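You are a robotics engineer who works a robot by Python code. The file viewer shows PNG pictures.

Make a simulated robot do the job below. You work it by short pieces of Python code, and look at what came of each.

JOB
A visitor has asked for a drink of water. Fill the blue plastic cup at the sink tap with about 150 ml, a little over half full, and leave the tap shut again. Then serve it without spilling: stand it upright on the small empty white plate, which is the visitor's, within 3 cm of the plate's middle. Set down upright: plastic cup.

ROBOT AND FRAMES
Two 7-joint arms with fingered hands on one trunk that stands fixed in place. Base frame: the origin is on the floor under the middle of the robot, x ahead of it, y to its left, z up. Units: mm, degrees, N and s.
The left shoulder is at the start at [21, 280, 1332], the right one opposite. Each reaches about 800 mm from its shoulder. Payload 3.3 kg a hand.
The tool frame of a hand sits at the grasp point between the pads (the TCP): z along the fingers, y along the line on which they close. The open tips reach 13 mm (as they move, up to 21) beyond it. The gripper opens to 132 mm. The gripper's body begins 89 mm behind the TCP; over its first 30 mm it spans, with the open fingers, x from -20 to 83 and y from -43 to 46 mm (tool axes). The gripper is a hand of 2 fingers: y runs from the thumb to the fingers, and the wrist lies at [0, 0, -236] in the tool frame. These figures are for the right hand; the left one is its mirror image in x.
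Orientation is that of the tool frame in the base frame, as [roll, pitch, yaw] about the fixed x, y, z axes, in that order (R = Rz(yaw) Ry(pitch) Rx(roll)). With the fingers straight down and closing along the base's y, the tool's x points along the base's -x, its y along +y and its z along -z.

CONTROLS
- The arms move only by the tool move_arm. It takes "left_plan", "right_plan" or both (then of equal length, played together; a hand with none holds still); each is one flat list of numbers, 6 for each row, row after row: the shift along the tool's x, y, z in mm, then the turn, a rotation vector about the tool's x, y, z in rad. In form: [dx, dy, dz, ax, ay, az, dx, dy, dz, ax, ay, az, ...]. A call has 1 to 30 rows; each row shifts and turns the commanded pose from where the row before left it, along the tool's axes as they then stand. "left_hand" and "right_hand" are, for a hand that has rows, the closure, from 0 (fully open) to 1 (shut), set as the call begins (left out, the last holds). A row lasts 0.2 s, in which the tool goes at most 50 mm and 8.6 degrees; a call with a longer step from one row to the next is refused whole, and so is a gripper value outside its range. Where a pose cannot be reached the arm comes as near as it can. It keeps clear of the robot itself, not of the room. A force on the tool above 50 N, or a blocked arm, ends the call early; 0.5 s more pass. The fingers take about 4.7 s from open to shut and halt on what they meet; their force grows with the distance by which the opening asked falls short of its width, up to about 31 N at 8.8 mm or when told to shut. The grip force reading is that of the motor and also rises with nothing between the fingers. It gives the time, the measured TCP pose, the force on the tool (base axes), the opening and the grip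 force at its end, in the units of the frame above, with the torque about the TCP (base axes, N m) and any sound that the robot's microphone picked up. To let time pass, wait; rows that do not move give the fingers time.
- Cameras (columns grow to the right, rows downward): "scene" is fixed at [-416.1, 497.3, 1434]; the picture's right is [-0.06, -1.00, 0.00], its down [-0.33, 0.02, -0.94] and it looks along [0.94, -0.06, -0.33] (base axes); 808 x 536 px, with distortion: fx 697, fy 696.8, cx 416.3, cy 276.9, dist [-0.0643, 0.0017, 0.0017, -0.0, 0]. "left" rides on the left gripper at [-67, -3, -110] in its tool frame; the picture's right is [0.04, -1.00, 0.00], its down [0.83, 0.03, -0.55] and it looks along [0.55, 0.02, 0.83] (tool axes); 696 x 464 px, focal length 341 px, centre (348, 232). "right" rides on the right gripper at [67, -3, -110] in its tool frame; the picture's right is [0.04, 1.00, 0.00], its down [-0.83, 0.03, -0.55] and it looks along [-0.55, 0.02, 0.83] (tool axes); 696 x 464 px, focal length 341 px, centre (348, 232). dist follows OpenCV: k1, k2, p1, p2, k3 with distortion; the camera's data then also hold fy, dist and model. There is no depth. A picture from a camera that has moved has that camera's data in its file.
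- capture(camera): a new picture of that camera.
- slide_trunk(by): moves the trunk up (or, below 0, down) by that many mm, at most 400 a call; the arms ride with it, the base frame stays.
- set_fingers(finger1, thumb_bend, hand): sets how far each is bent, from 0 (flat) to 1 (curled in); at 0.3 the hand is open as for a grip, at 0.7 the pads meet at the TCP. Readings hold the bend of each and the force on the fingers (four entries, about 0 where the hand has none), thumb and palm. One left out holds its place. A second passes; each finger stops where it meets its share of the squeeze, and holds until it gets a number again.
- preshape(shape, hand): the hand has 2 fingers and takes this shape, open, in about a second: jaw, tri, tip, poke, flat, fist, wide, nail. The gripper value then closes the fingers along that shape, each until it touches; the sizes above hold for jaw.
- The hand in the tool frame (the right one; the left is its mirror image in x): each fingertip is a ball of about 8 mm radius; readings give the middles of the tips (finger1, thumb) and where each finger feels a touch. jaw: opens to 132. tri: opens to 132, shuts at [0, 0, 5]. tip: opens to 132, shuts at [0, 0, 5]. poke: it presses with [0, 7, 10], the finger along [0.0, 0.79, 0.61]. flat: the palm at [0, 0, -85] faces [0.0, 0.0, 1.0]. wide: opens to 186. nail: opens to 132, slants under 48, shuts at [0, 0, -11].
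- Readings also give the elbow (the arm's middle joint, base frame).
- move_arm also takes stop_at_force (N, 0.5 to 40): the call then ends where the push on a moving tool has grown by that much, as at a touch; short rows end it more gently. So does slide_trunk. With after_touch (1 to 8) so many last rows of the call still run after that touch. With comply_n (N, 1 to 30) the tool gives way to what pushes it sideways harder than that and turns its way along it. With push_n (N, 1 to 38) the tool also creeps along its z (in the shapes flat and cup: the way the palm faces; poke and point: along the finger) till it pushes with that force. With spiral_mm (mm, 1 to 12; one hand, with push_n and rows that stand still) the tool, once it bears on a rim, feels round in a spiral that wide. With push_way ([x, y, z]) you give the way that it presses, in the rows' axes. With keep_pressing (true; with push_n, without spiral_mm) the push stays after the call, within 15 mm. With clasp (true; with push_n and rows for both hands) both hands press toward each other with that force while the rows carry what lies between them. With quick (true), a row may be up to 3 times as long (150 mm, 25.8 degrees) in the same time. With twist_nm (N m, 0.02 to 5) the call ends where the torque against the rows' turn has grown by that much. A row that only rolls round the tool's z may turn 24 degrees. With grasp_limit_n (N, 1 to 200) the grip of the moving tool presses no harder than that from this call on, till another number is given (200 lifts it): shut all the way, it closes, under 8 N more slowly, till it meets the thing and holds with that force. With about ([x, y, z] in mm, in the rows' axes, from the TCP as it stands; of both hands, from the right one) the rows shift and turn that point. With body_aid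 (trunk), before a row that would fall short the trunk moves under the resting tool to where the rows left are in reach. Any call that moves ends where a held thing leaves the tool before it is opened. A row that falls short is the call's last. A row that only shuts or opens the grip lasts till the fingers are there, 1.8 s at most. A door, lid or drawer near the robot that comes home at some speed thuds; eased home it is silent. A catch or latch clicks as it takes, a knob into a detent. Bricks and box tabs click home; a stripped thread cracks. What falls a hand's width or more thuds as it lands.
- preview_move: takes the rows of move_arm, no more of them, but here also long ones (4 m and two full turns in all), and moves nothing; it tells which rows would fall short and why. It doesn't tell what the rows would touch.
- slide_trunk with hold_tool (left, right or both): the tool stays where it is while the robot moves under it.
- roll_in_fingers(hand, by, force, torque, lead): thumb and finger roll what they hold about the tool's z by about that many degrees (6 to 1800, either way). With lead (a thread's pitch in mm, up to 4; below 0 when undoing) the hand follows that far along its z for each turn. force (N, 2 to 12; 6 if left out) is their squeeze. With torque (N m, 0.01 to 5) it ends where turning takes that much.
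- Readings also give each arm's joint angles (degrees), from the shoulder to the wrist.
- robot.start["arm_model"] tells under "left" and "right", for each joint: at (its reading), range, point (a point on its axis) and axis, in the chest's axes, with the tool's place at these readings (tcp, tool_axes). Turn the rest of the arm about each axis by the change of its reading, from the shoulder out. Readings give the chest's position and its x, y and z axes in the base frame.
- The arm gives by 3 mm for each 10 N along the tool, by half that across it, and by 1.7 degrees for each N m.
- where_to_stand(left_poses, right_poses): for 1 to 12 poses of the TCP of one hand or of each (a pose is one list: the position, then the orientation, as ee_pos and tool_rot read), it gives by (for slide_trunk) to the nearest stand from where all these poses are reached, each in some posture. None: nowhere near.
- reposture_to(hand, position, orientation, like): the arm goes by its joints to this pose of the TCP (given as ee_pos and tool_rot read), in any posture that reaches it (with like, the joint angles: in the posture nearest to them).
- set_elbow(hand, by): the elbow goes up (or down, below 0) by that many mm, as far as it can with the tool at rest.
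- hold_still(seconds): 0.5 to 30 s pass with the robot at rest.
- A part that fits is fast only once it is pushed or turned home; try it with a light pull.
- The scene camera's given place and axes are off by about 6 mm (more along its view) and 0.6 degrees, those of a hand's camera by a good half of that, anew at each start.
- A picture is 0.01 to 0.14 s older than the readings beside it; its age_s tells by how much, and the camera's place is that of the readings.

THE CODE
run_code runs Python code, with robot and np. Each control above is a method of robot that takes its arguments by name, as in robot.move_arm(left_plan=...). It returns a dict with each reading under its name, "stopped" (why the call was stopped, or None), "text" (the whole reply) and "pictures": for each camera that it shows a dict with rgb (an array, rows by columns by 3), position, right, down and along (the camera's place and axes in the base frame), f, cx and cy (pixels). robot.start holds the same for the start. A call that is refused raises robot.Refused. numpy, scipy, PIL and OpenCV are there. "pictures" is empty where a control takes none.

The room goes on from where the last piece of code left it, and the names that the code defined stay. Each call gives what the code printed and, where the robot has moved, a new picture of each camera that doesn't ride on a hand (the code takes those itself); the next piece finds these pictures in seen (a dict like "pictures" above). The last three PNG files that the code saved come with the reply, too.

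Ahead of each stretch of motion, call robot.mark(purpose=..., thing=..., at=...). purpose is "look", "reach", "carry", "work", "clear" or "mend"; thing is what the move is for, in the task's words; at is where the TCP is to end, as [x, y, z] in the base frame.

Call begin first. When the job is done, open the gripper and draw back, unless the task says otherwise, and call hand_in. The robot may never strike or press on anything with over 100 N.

Request:
begin()

```text
The code runs in /workdir/runs/start0.
time_s: 0.0
left_ee_pos: [313.2, 324.8, 1274.3]
left_tool_rot: [-179.9, 0.1, 180.0]
left_ft_force: [0.4, -0.7, -0.3]
left_torque: [0.02, 0.02, 0.04]
left_width: 131.8
left_finger_force: 0.1
left_shape: jaw
left_bend: [0.3, 0.3]
left_finger forces: [0.0, 0.1, 0.0, 0.0, 0.1, 0.0]
left_fingertips: [[-0.2, 74.5, 5.5], [0.5, -74.8, 5.2]]
left_joint angles: [-15.4, 146.5, 39.7, 112.4, -72.3, 52.3, -120.2]
left_elbow: [111.8, 424.3, 1569.3]
right_ee_pos: [283.2, 19.0, 1265.4]
right_tool_rot: [-179.9, -0.1, 180.0]
right_ft_force: [-0.1, -0.5, -0.6]
right_torque: [0.04, -0.01, -0.02]
right_width: 131.8
right_finger_force: 0.1
right_shape: jaw
right_bend: [0.3, 0.3]
right_finger forces: [0.0, 0.0, 0.0, 0.0, 0.0, 0.0]
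right_fingertips: [[0.0, 73.6, 4.7], [-0.4, -74.1, 4.9]]
right_joint angles: [147.7, -12.4, -104.8, 84.6, -63.7, 58.0, 103.7]
right_elbow: [175.5, -194.0, 1561.9]
trunk travel left (down, up): [-613.0, 148.0]
chest position: [4.1, 2.2, 1331.2]
chest axes: [[1.0, -0.0002, -0.0066], [0.0002, 1.0, -0.0017], [0.0066, 0.0017, 1.0]]
at 0 s; pictures: scene
```

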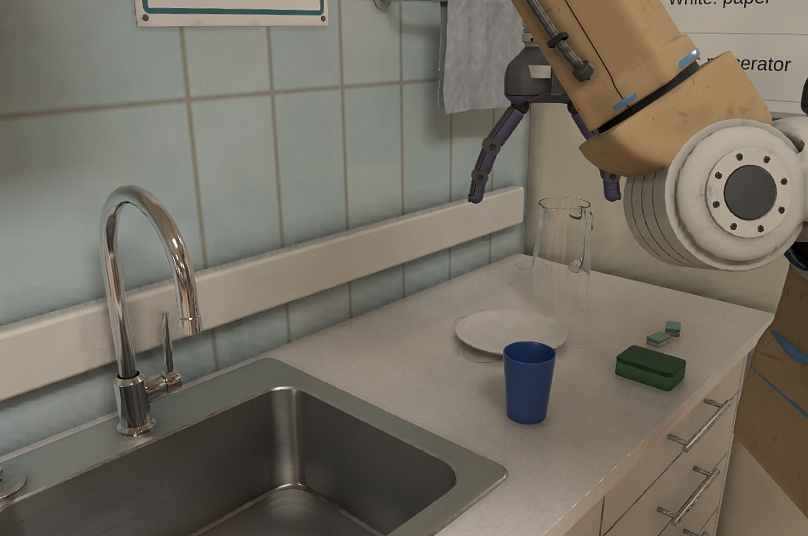

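```python
import numpy as np, cv2, json
from PIL import Image
print(robot.start.keys())
print(robot.start['arm_model'])
sc=robot.start['pictures']['scene']
print({k:v for k,v in sc.items() if k!='rgb'})
L=robot.capture(camera='left'); R=robot.capture(camera='right')
print(L['text'])
pl=L['pictures']['left']; pr=R['pictures']['right']
print({k:v for k,v in pl.items() if k!='rgb'})
print({k:v for k,v in pr.items() if k!='rgb'})
Image.fromarray(pl['rgb']).resize((1392,928),Image.LANCZOS).save('l.png')
Image.fromarray(pr['rgb']).resize((1392,928),Image.LANCZOS).save('r.png')
Image.fromarray(sc['rgb']).resize((1616,1072),Image.LANCZOS).save('s.png')
```

```text
dict_keys(['stopped', 'text', 'time_s', 'left_ee_pos', 'left_tool_rot', 'left_ft_force', 'left_torque', 'left_width', 'left_finger_force', 'left_shape', 'left_bend', 'left_finger forces', 'left_fingertips', 'left_joint angles', 'left_elbow', 'right_ee_pos', 'right_tool_rot', 'right_ft_force', 'right_torque', 'right_width', 'right_finger_force', 'right_shape', 'right_bend', 'right_finger forces', 'right_fingertips', 'right_joint angles', 'right_elbow', 'trunk travel left (down, up)', 'chest position', 'chest axes', 'pictures', 'arm_model'])
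{'left': {'at': [-15.44, 146.54, 39.66, 112.38, -72.33, 52.32, -120.2], 'range': [[-66.0, 170.0], [-23.0, 147.0], [-147.0, 147.0], [2.0, 144.0], [-84.0, 84.0], [-115.0, 115.0], [-172.0, 172.0]], 'point': [[16.5, 211.9, 1.3], [16.5, 278.0, 1.4], [35.7, 326.0, 71.8], [104.2, 423.1, 239.9], [255.3, 292.7, 226.5], [304.1, 321.0, 183.7], [304.6, 321.1, 128.7]], 'axis': [[0.0, -1.0, -0.0017], [0.9646, 0.0005, -0.2637], [-0.22, -0.5501, -0.8056], [0.5037, 0.6432, -0.5767], [-0.5215, -0.3058, -0.7966], [-0.5033, 0.8641, -0.0022], [-0.0084, -0.0023, 1.0]], 'slides': [False, False, False, False, False, False, False], 'tcp': [306.1, 321.5, -52.6], 'tool_axes': [[-1.0, -0.0003, -0.0084], [-0.0003, 1.0, 0.0023], [0.0084, 0.0023, -1.0]]}, 'right': {'at': [147.72, -12.39, -104.81, 84.62, -63.69, 58.03, 103.74], 'range': [[-66.0, 170.0], [-23.0, 147.0], [-147.0, 147.0], [2.0, 144.0], [-84.0, 84.0], [-115.0, 115.0], [-172.0, 172.0]], 'point': [[16.5, -216.4, 0.6], [16.5, -282.5, 0.5], [61.9, -263.9, 72.7], [170.8, -193.6, 232.6], [215.7, 0.1, 211.0], [274.3, 14.4, 174.1], [274.8, 14.6, 119.1]], 'axis': [[0.0, -1.0, -0.0017], [0.8468, 0.0009, -0.5319], [0.5195, 0.2132, 0.8274], [-0.8479, 0.2488, 0.4682], [0.5073, 0.1237, 0.8529], [-0.2375, 0.9714, 0.0004], [0.0083, 0.0024, -1.0]], 'slides': [False, False, False, False, False, False, False], 'tcp': [276.3, 15.0, -62.3], 'tool_axes': [[-1.0, 0.0001, -0.0083], [0.0, 1.0, 0.0024], [0.0083, 0.0024, -1.0]]}}
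{'position': array([-416.1,  497.3, 1434. ]), 'right': array([-0.0634, -0.998 ,  0.    ]), 'down': array([-0.3297,  0.0209, -0.9438]), 'along': array([ 0.942 , -0.0598, -0.3304]), 'f': 697.0, 'cx': 416.3, 'cy': 276.9, 'fy': 696.8, 'dist': array([-0.0643,  0.0017,  0.0017, -0.    ,  0.    ]), 'model': 'radial', 'age_s': 0.061}
taken
{'position': array([ 381.5,  323.9, 1383.6]), 'right': array([-0.0416, -0.9992,  0.0015]), 'down': array([-0.8329,  0.0355,  0.5522]), 'along': array([-0.5518,  0.0216, -0.8337]), 'f': 341.4, 'cx': 348.0, 'cy': 232.0, 'age_s': 0.044}
{'position': array([ 216.8,   16.4, 1376.4]), 'right': array([-4.060e-02,  9.992e-01, -6.000e-04]), 'down': array([0.8332, 0.0343, 0.5519]), 'along': array([ 0.5515,  0.0218, -0.8339]), 'f': 341.4, 'cx': 348.0, 'cy': 232.0, 'age_s': 0.035}
at 0 s; pictures: l.png, r.png, s.png
```

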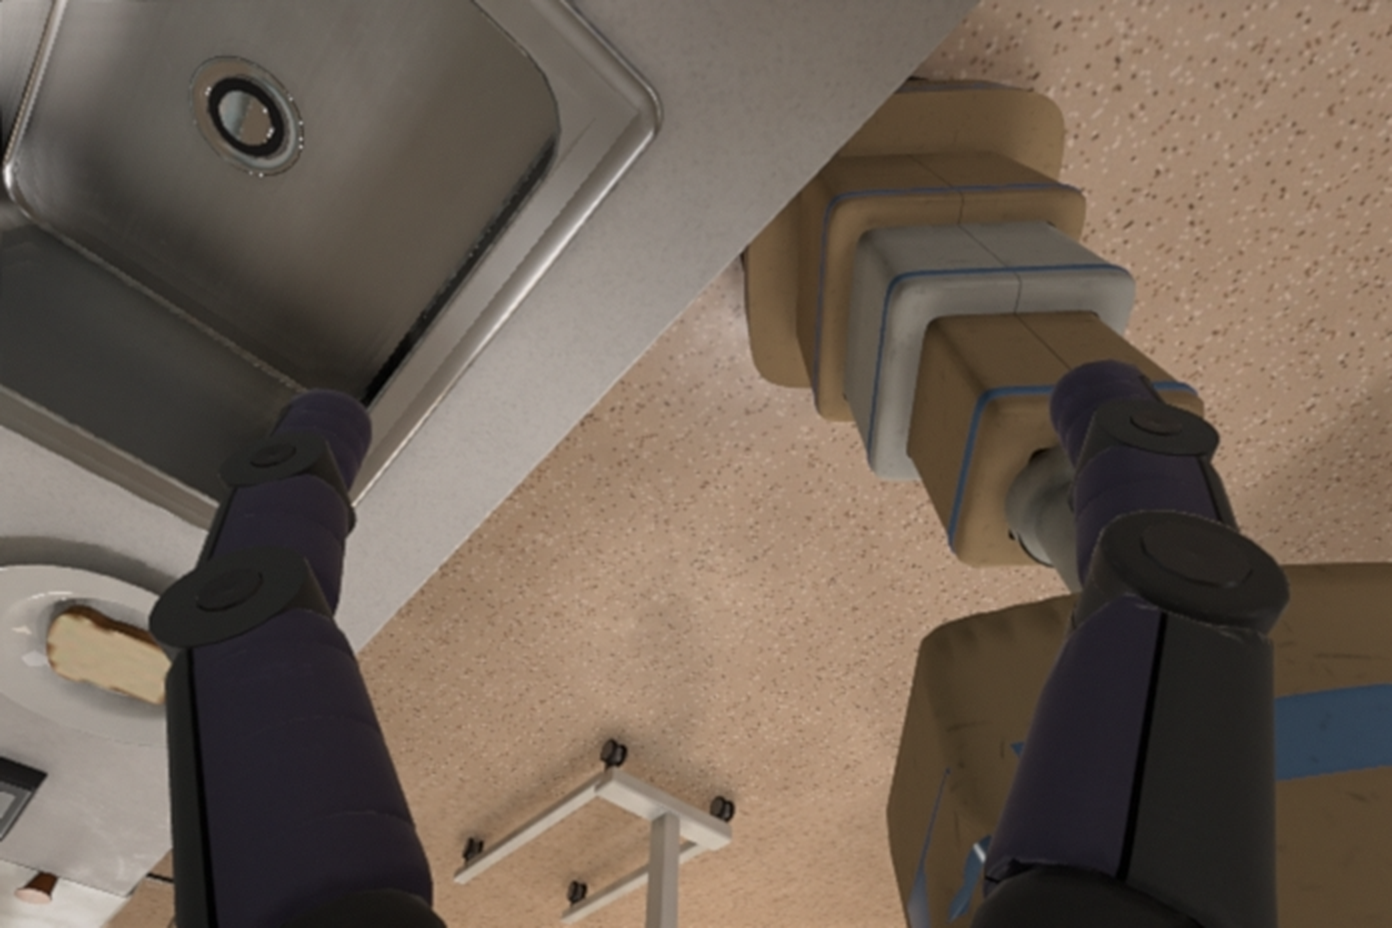

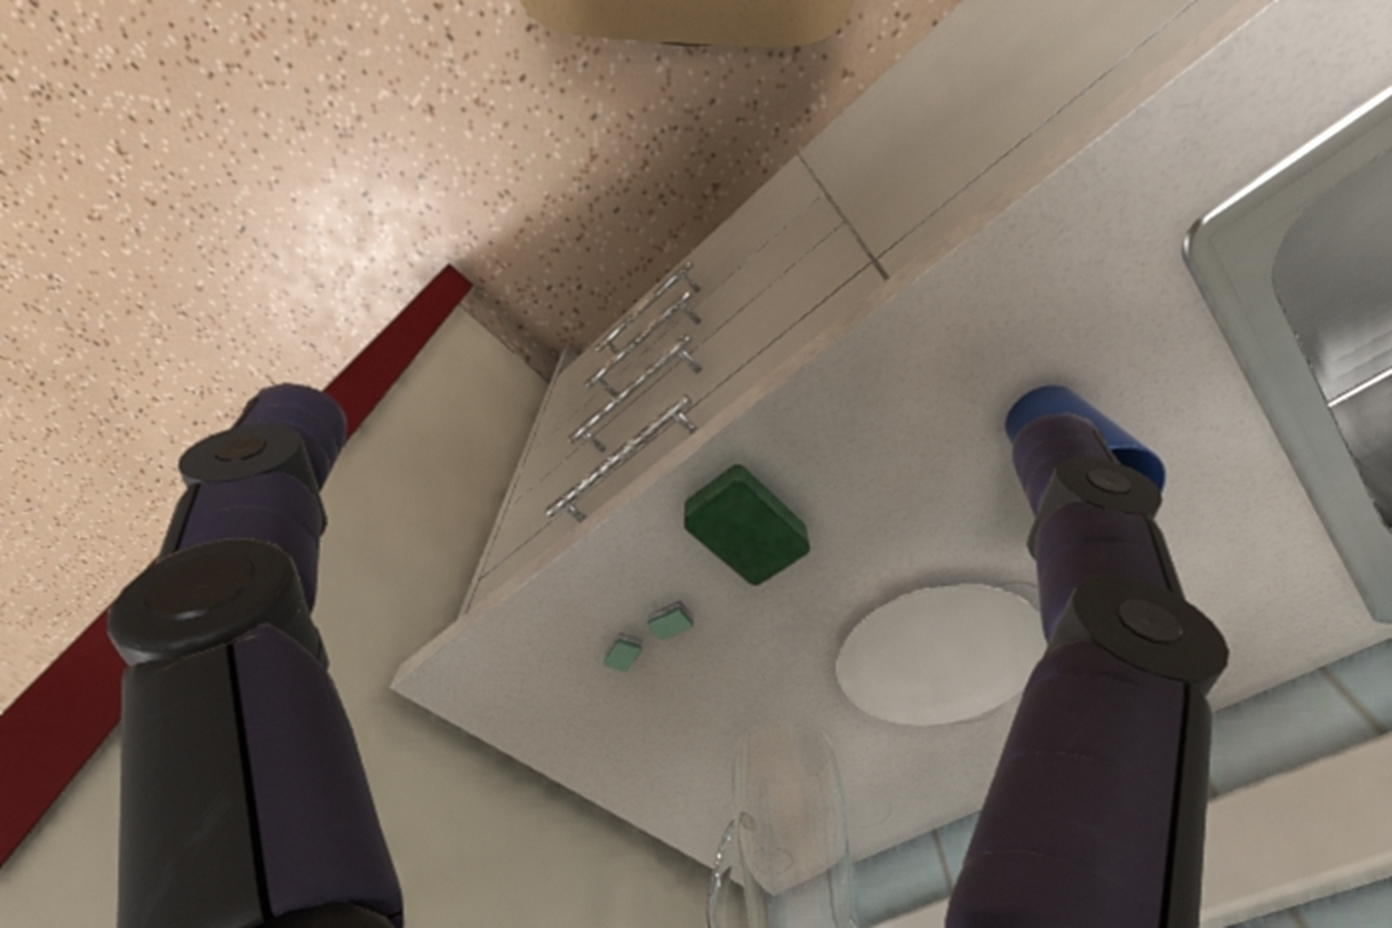

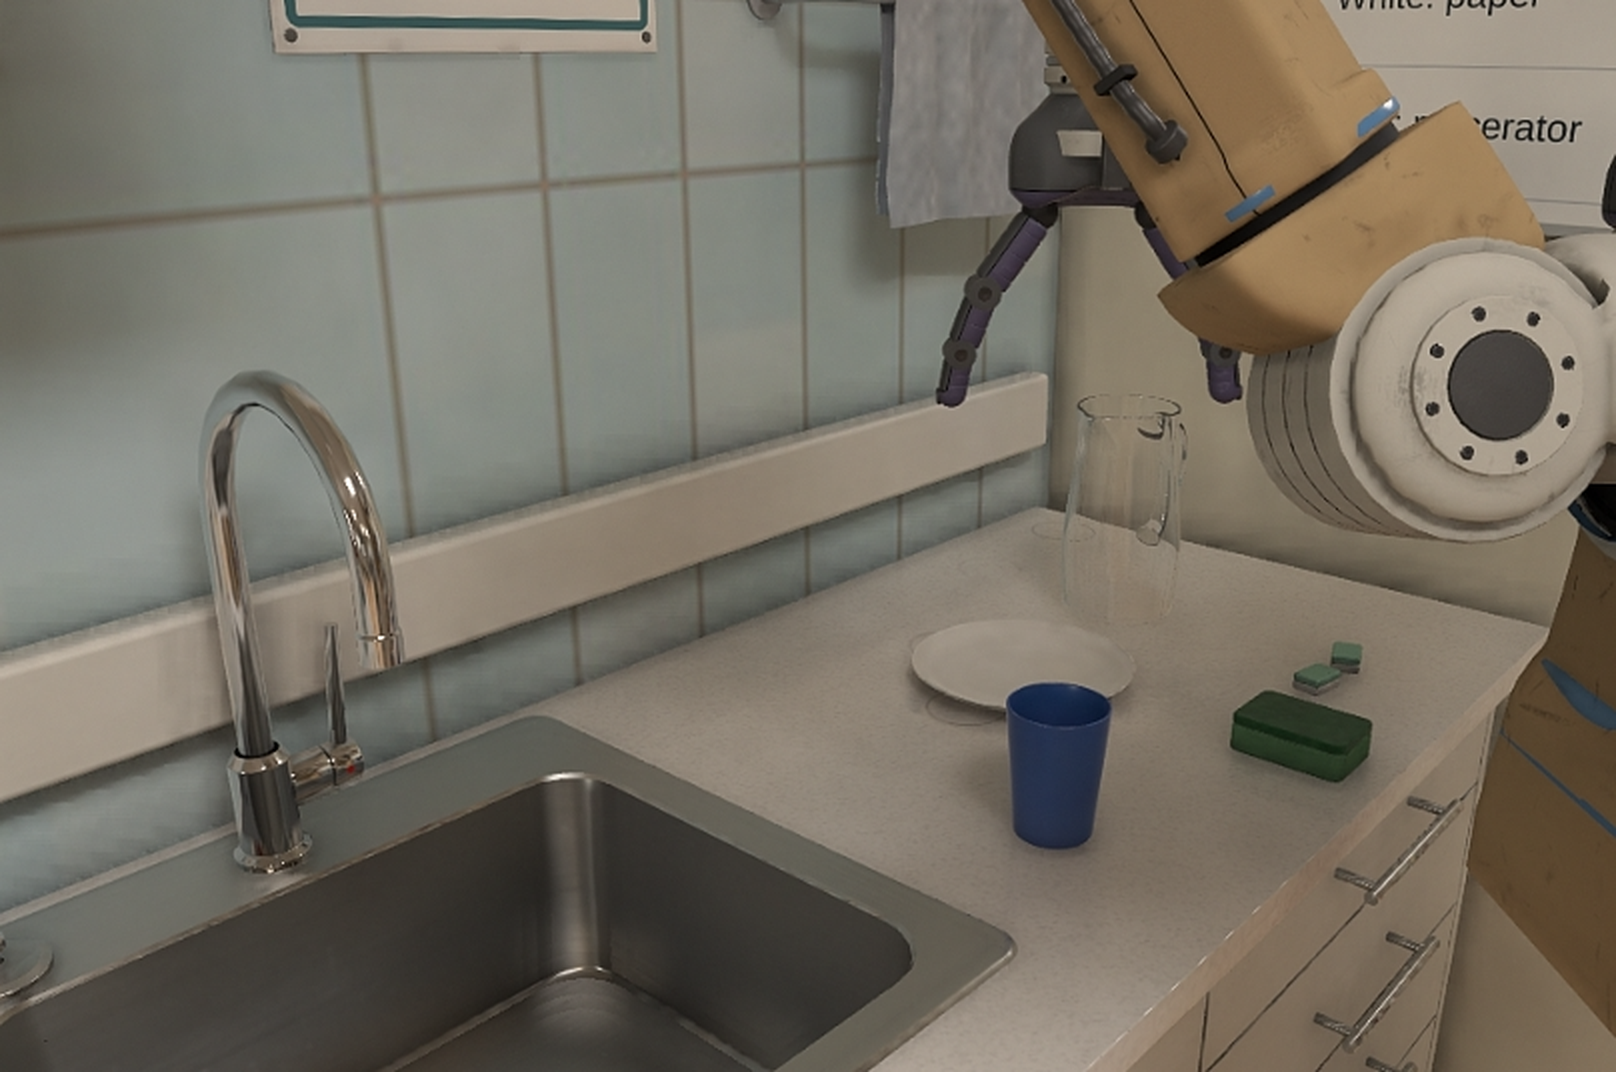

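```python
from scipy.spatial.transform import Rotation as Rot
np.set_printoptions(precision=2,suppress=True)
def ray(c,u,v):
    fy=c.get('fy',c['f'])
    if 'dist' in c:
        K=np.array([[c['f'],0,c['cx']],[0,fy,c['cy']],[0,0,1]])
        x,y=cv2.undistortPoints(np.array([[[u,v]]],float),K,np.array(c['dist']))[0,0]
    else:
        x=(u-c['cx'])/c['f']; y=(v-c['cy'])/fy
    d=x*np.array(c['right'])+y*np.array(c['down'])+np.array(c['along'])
    return np.array(c['position'],float),d/np.linalg.norm(d)
def proj(c,P):
    P=np.atleast_2d(P)-c['position']
    M=np.array([c['right'],c['down'],c['along']]).T
    q=P@np.linalg.inv(M).T
    x=q[:,0]/q[:,2]; y=q[:,1]/q[:,2]
    if 'dist' in c:
        k1,k2,p1,p2,k3=c['dist']; r2=x*x+y*y; s=1+k1*r2+k2*r2*r2+k3*r2**3
        x,y=x*s+2*p1*x*y+p2*(r2+2*x*x), y*s+p1*(r2+2*y*y)+2*p2*x*y
    return np.c_[c['f']*x+c['cx'],c.get('fy',c['f'])*y+c['cy']]
def tri(obs):
    A=np.zeros((3,3));b=np.zeros(3);rs=[]
    for c,u,v in obs:
        o,d=ray(c,u,v);M=np.eye(3)-np.outer(d,d);A+=M;b+=M@o;rs.append((o,M))
    p=np.linalg.solve(A,b)
    return p,[round(float(np.linalg.norm(M@(p-o))),1) for o,M in rs]
def onz(c,u,v,z):
    o,d=ray(c,u,v);return o+d*(z-o[2])/d[2]
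def crop(c,x0,y0,x1,y1,s,name,gain=1.0):
    im=c['rgb'][y0:y1,x0:x1]
    im=np.clip(im.astype(float)*gain,0,255).astype(np.uint8)
    Image.fromarray(im).resize(((x1-x0)*s,(y1-y0)*s),Image.BICUBIC).save(name)
print('sink corner',tri([(sc,508,472.5),(pr,593,122.5),(pl,330,55)]))
print('counter corner',tri([(sc,773.5,315),(pr,195.5,343.5)]))
print('back corner',tri([(sc,519,254),(pr,387,447.5)]))
print('tab1',tri([(sc,658,337),(pr,335,311)]))
print('tab2',tri([(sc,673.5,325.5),(pr,311,328)]))
crop(sc,80,170,230,450,5,'a.png',1.2)
crop(sc,440,290,590,440,8,'b.png',1.2)
crop(pr,400,170,620,380,5,'c.png',1.2)
```

```text
sink corner (array([329.89, 342.77, 912.27]), [11.4, 6.9, 5.1])
counter corner (array([ 792.41, -276.84,  921.25]), [10.4, 10.4])
back corner (array([1160.96,  153.04,  941.2 ]), [7.5, 7.5])
tab1 (array([672.93,   6.64, 936.41]), [7.5, 7.5])
tab2 (array([713.94, -37.75, 940.44]), [8.7, 8.7])
at 0 s; pictures: a.png, b.png, c.png
```

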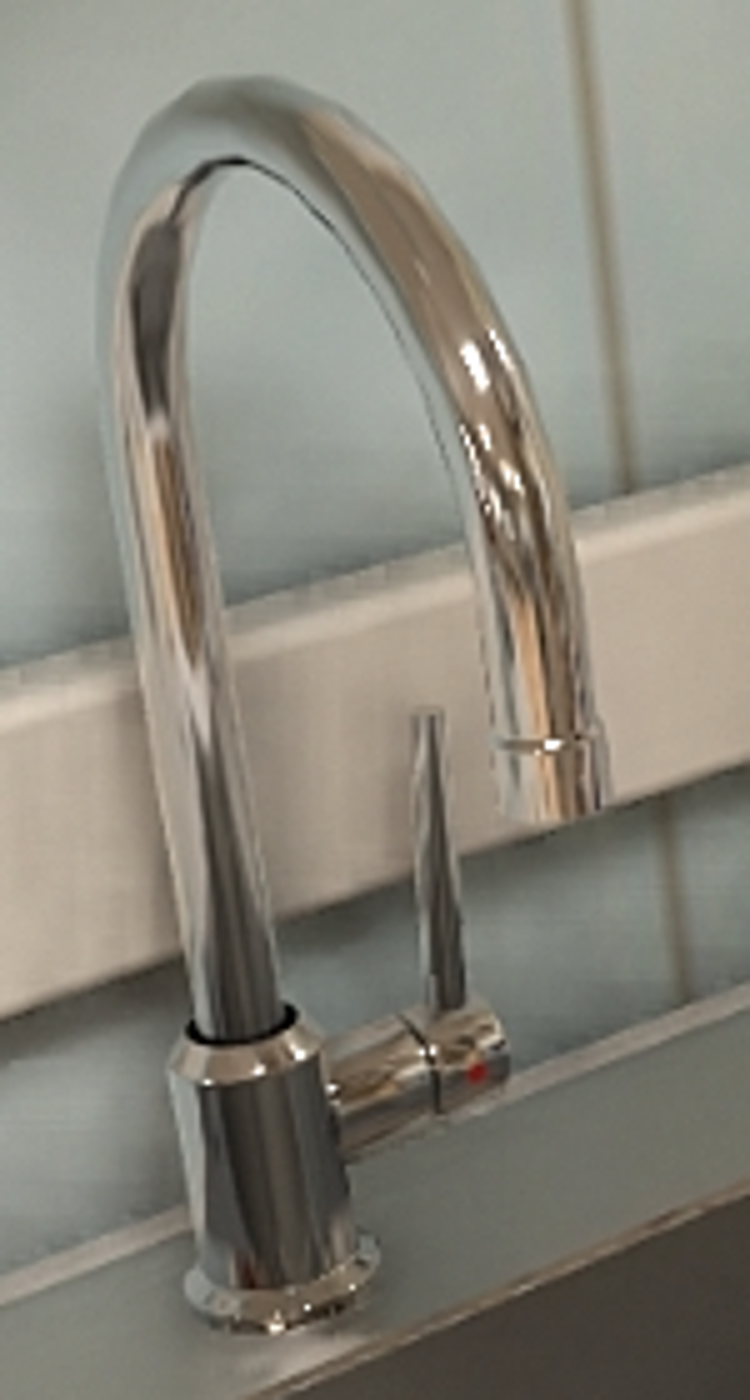

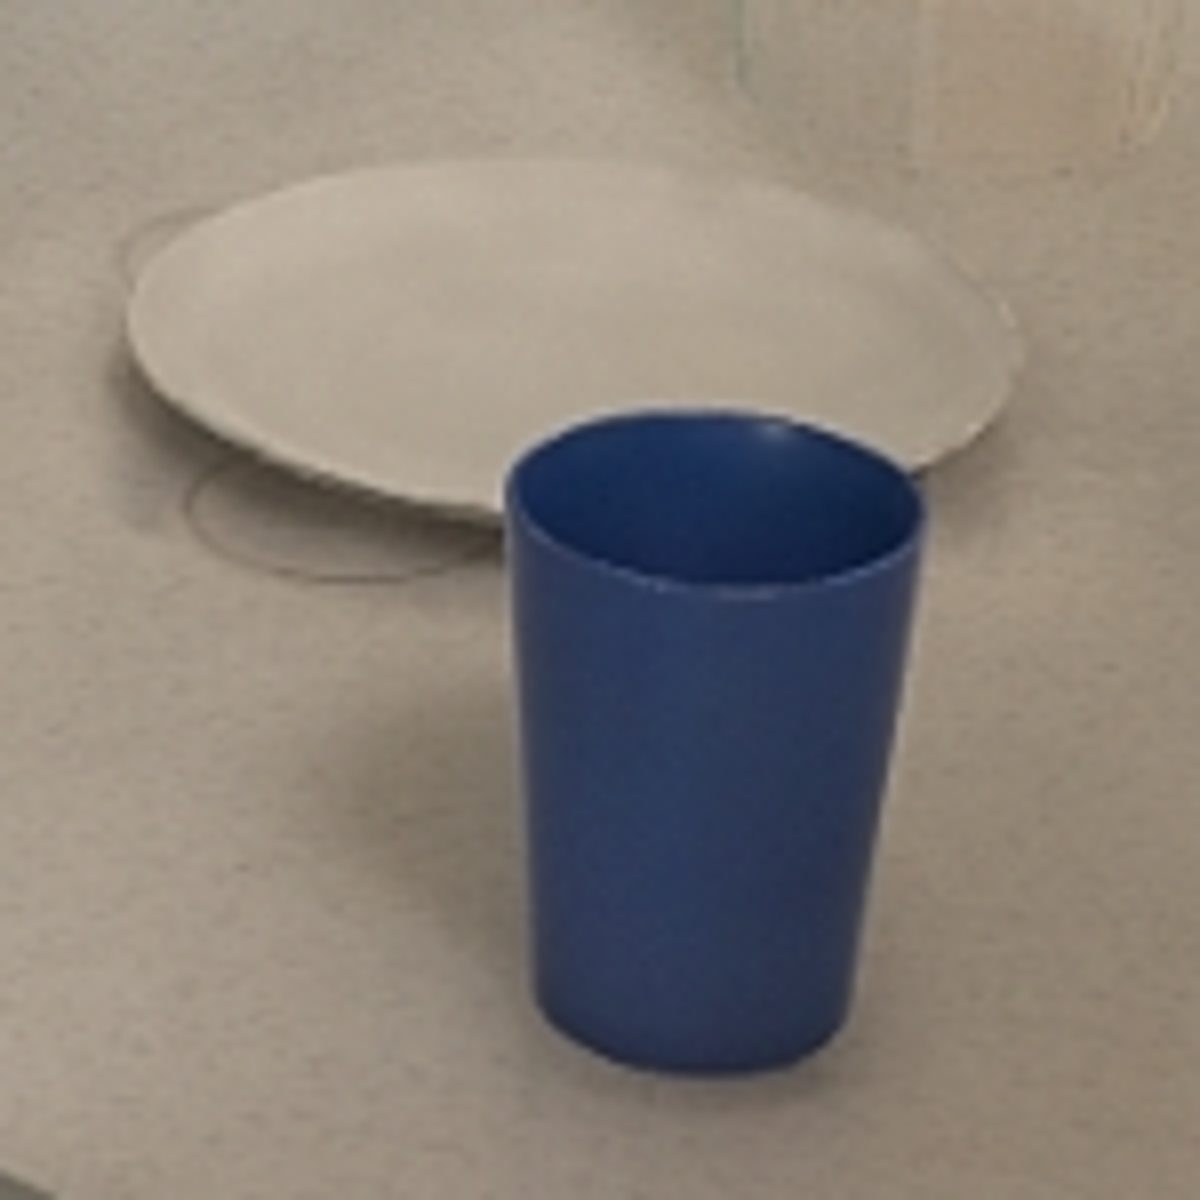

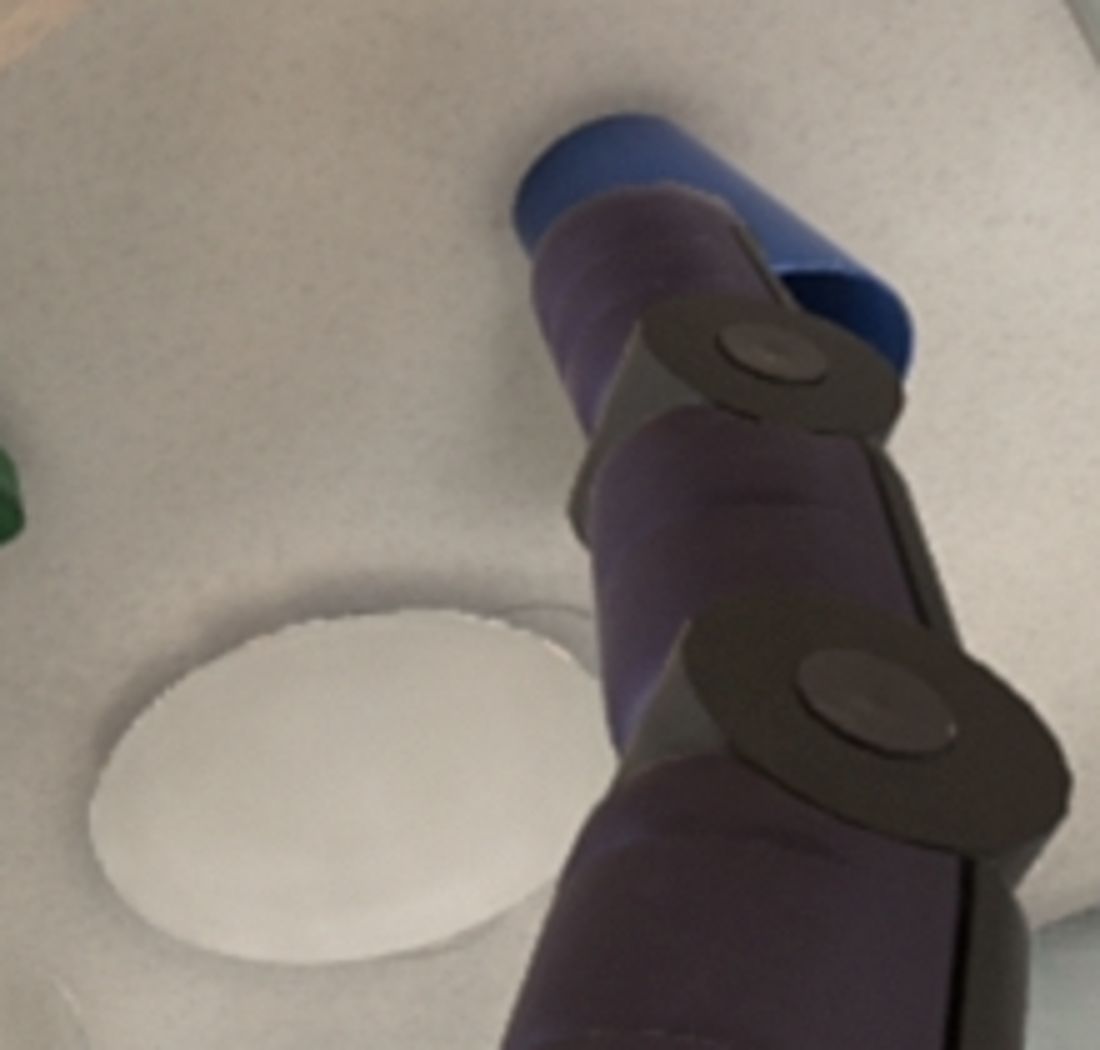

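```python
def mont(items,name,s=8,h=24,cols=4,gain=1.2):
    tiles=[]
    for c,u,v in items:
        u0=int(round(u));v0=int(round(v))
        im=cv2.copyMakeBorder(c['rgb'],h,h,h,h,cv2.BORDER_CONSTANT)[v0:v0+2*h,u0:u0+2*h]
        im=np.clip(im.astype(float)*gain,0,255).astype(np.uint8)
        im=cv2.resize(im,None,fx=s,fy=s,interpolation=cv2.INTER_CUBIC)
        x=int((u-u0+h+0.5)*s);y=int((v-v0+h+0.5)*s)
        cv2.drawMarker(im,(x,y),(255,0,0),cv2.MARKER_CROSS,12,1)
        cv2.putText(im,f'{u:.1f},{v:.1f}',(3,14),0,0.5,(255,255,0),1)
        tiles.append(im)
    while len(tiles)%cols: tiles.append(np.zeros_like(tiles[0]))
    Image.fromarray(np.vstack([np.hstack(tiles[i:i+cols]) for i in range(0,len(tiles),cols)])).save(name)
def pose(r,h):
    return np.array(r[h+'_ee_pos'],float),Rot.from_euler('xyz',r[h+'_tool_rot'],degrees=True).as_matrix()
S=robot.start
pL,RL=pose(S,'left');pR,RR=pose(S,'right')
tl=[pL+RL@np.array(t) for t in S['left_fingertips']]
tr=[pR+RR@np.array(t) for t in S['right_fingertips']]
it=[(sc,*proj(sc,t)[0]) for t in tl]+[(pl,*proj(pl,t)[0]) for t in tl]+[(pr,*proj(pr,t)[0]) for t in tr]
mont(it[:2]+[(sc,508,472.5),(pr,593,122.5),(pl,330,55),(sc,773.5,315),(pr,195.5,343.5),(sc,519,254),(pr,387,447.5),(sc,658,337),(pr,335,311),(sc,269,358)],'a.png')
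mont(it[2:]+[(sc,650,365),(pr,374,262)],'b.png',s=5,h=48,cols=3,gain=1.6)
```

```text
at 0 s; pictures: a.png, b.png
```

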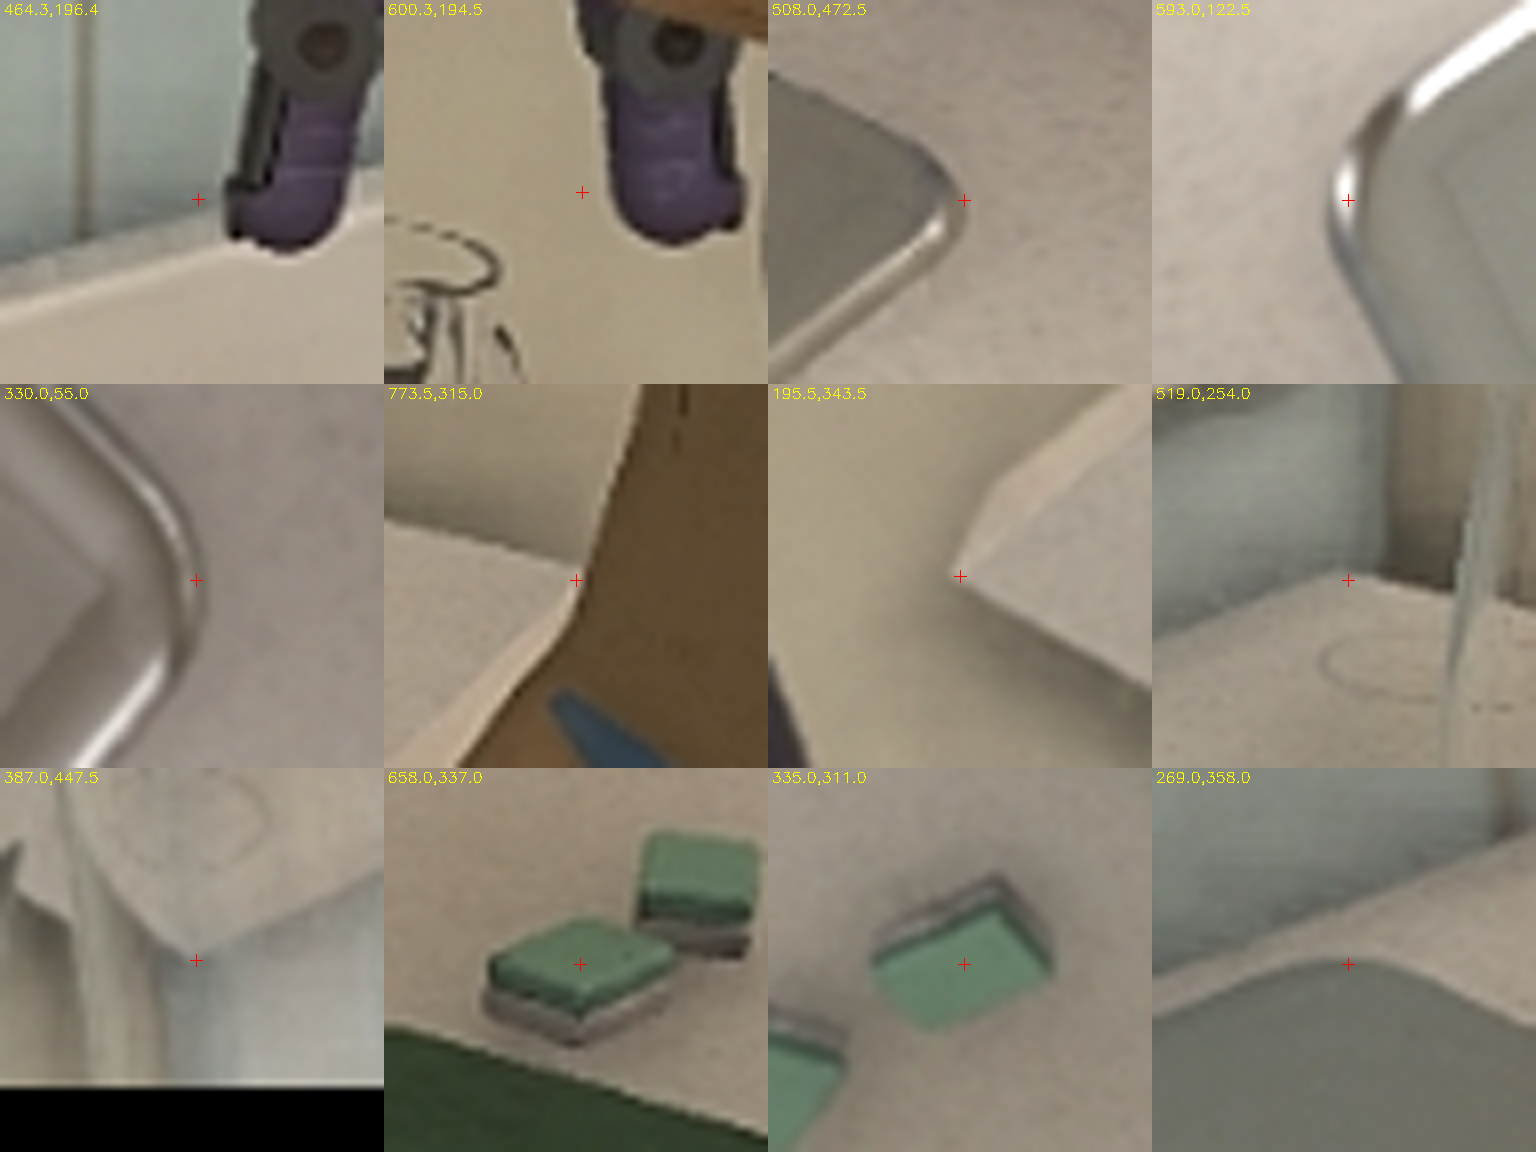

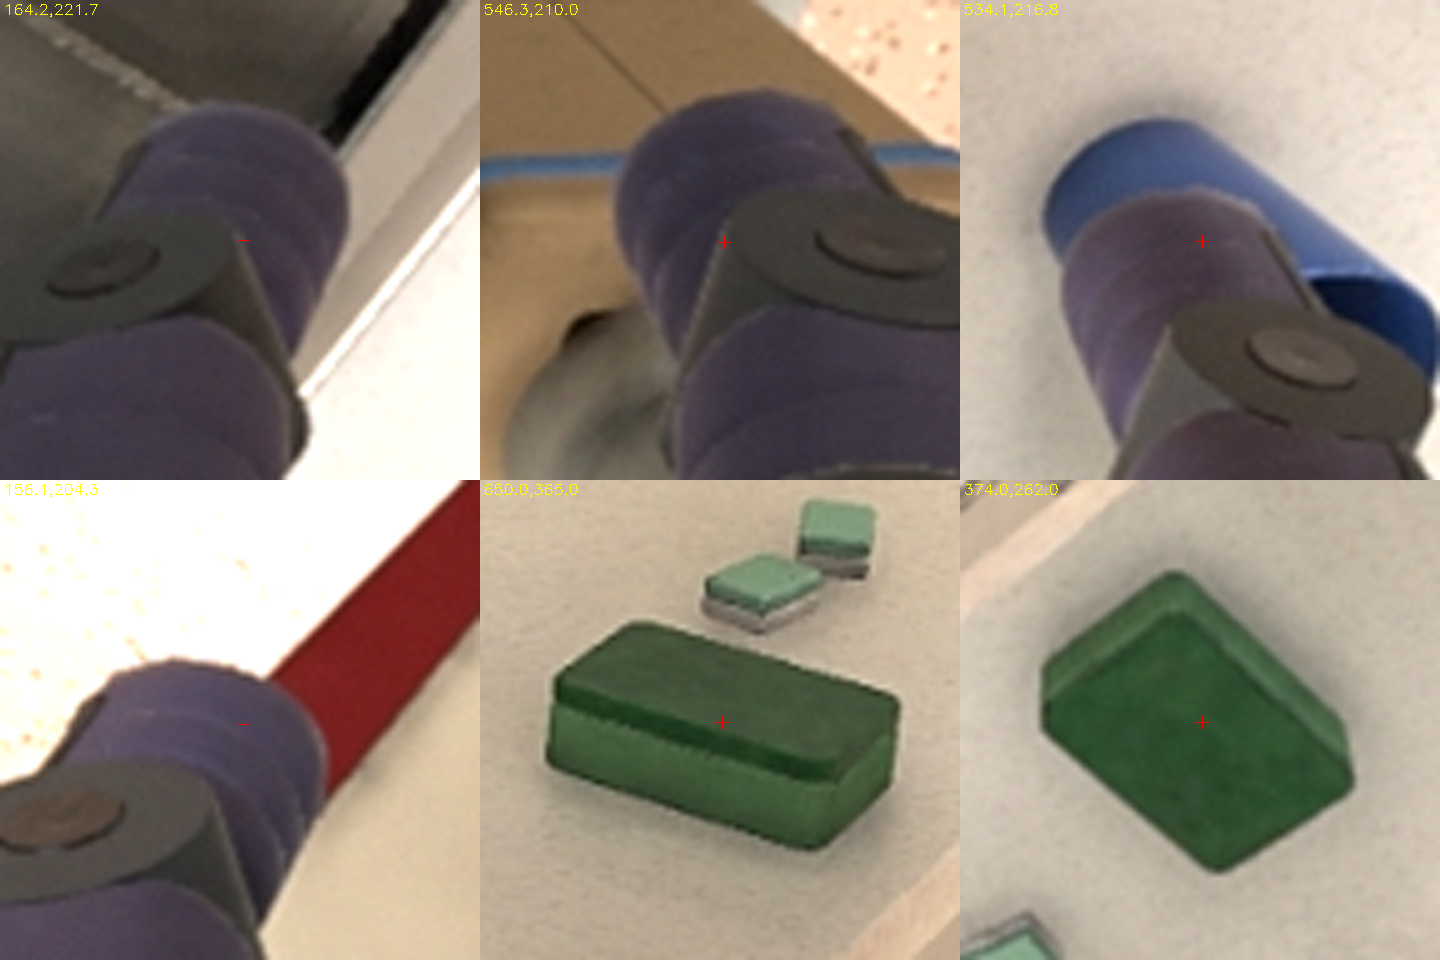

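```python
from scipy.optimize import least_squares
from scipy.ndimage import map_coordinates, gaussian_filter
def corr(c,d):
    M=np.array([c['right'],c['down'],c['along']]).T
    U,_,Vt=np.linalg.svd(M);M=U@Vt
    M2=M@Rot.from_rotvec(np.radians(d[3:6])).as_matrix()
    o=dict(c);o['position']=np.array(c['position'])+M@d[:3];o['right'],o['down'],o['along']=M2.T
    return o
def edge(c,p0,p1,n=8,w=4,mode='grad',sign=0):
    g=gaussian_filter(c['rgb'].astype(float),(0.8,0.8,0))
    p0=np.array(p0,float);p1=np.array(p1,float);t=(p1-p0)/np.linalg.norm(p1-p0);nn=np.array([-t[1],t[0]])
    out=[];s=np.arange(-w,w+.01,0.1)
    for a in np.linspace(0,1,n):
        q=p0+(p1-p0)*a
        pr_=np.mean([[map_coordinates(g[...,k],[q[1]+b*t[1]+s*nn[1],q[0]+b*t[0]+s*nn[0]],order=3,mode='nearest') for k in range(3)] for b in (-3,-1.5,0,1.5,3)],0)
        if mode=='grad': i=np.argmax(np.linalg.norm(np.gradient(pr_,axis=1),axis=0))
        else: i=np.argmin(pr_.sum(0))
        out.append(q+s[i]*nn)
    return np.array(out)
vl=[edge(sc,(182,32),(204,262),mode='dark'),edge(sc,(269,32),(282,240),mode='dark'),edge(sc,(339,10),(348,222),mode='dark'),edge(sc,(401,10),(403,208),mode='dark')]
hl=edge(sc,(10,116),(430,80),n=12,mode='dark')
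back_s=edge(sc,(295,340),(510,256),n=8)
side_s=edge(sc,(600,272),(765,312),n=6)
side_r=edge(pr,(205,349),(345,425),n=6)
back_r=edge(pr,(430,430),(475,412),n=3); back_r=np.vstack([back_r,edge(pr,(612,352),(688,321),n=4)])
front_l=edge(pl,(185,322),(480,8),n=10)
def draw(c,ptsl,name,s=2):
    im=cv2.resize(c['rgb'],None,fx=s,fy=s,interpolation=cv2.INTER_CUBIC)
    for pts in ptsl:
        for u,v in pts: cv2.circle(im,(int((u+.5)*s),int((v+.5)*s)),2,(255,0,0),-1)
    Image.fromarray(im).save(name)
front_r=edge(pr,(215,328),(630,5),n=10,w=3)
front_s=edge(sc,(556,530),(768,320),n=8,w=3)
draw(sc,vl+[hl,back_s,side_s,front_s],'a.png');draw(pr,[side_r,back_r,front_r],'b.png');draw(pl,[front_l],'c.png')
```

```text
at 0 s; pictures: a.png, b.png, c.png
```

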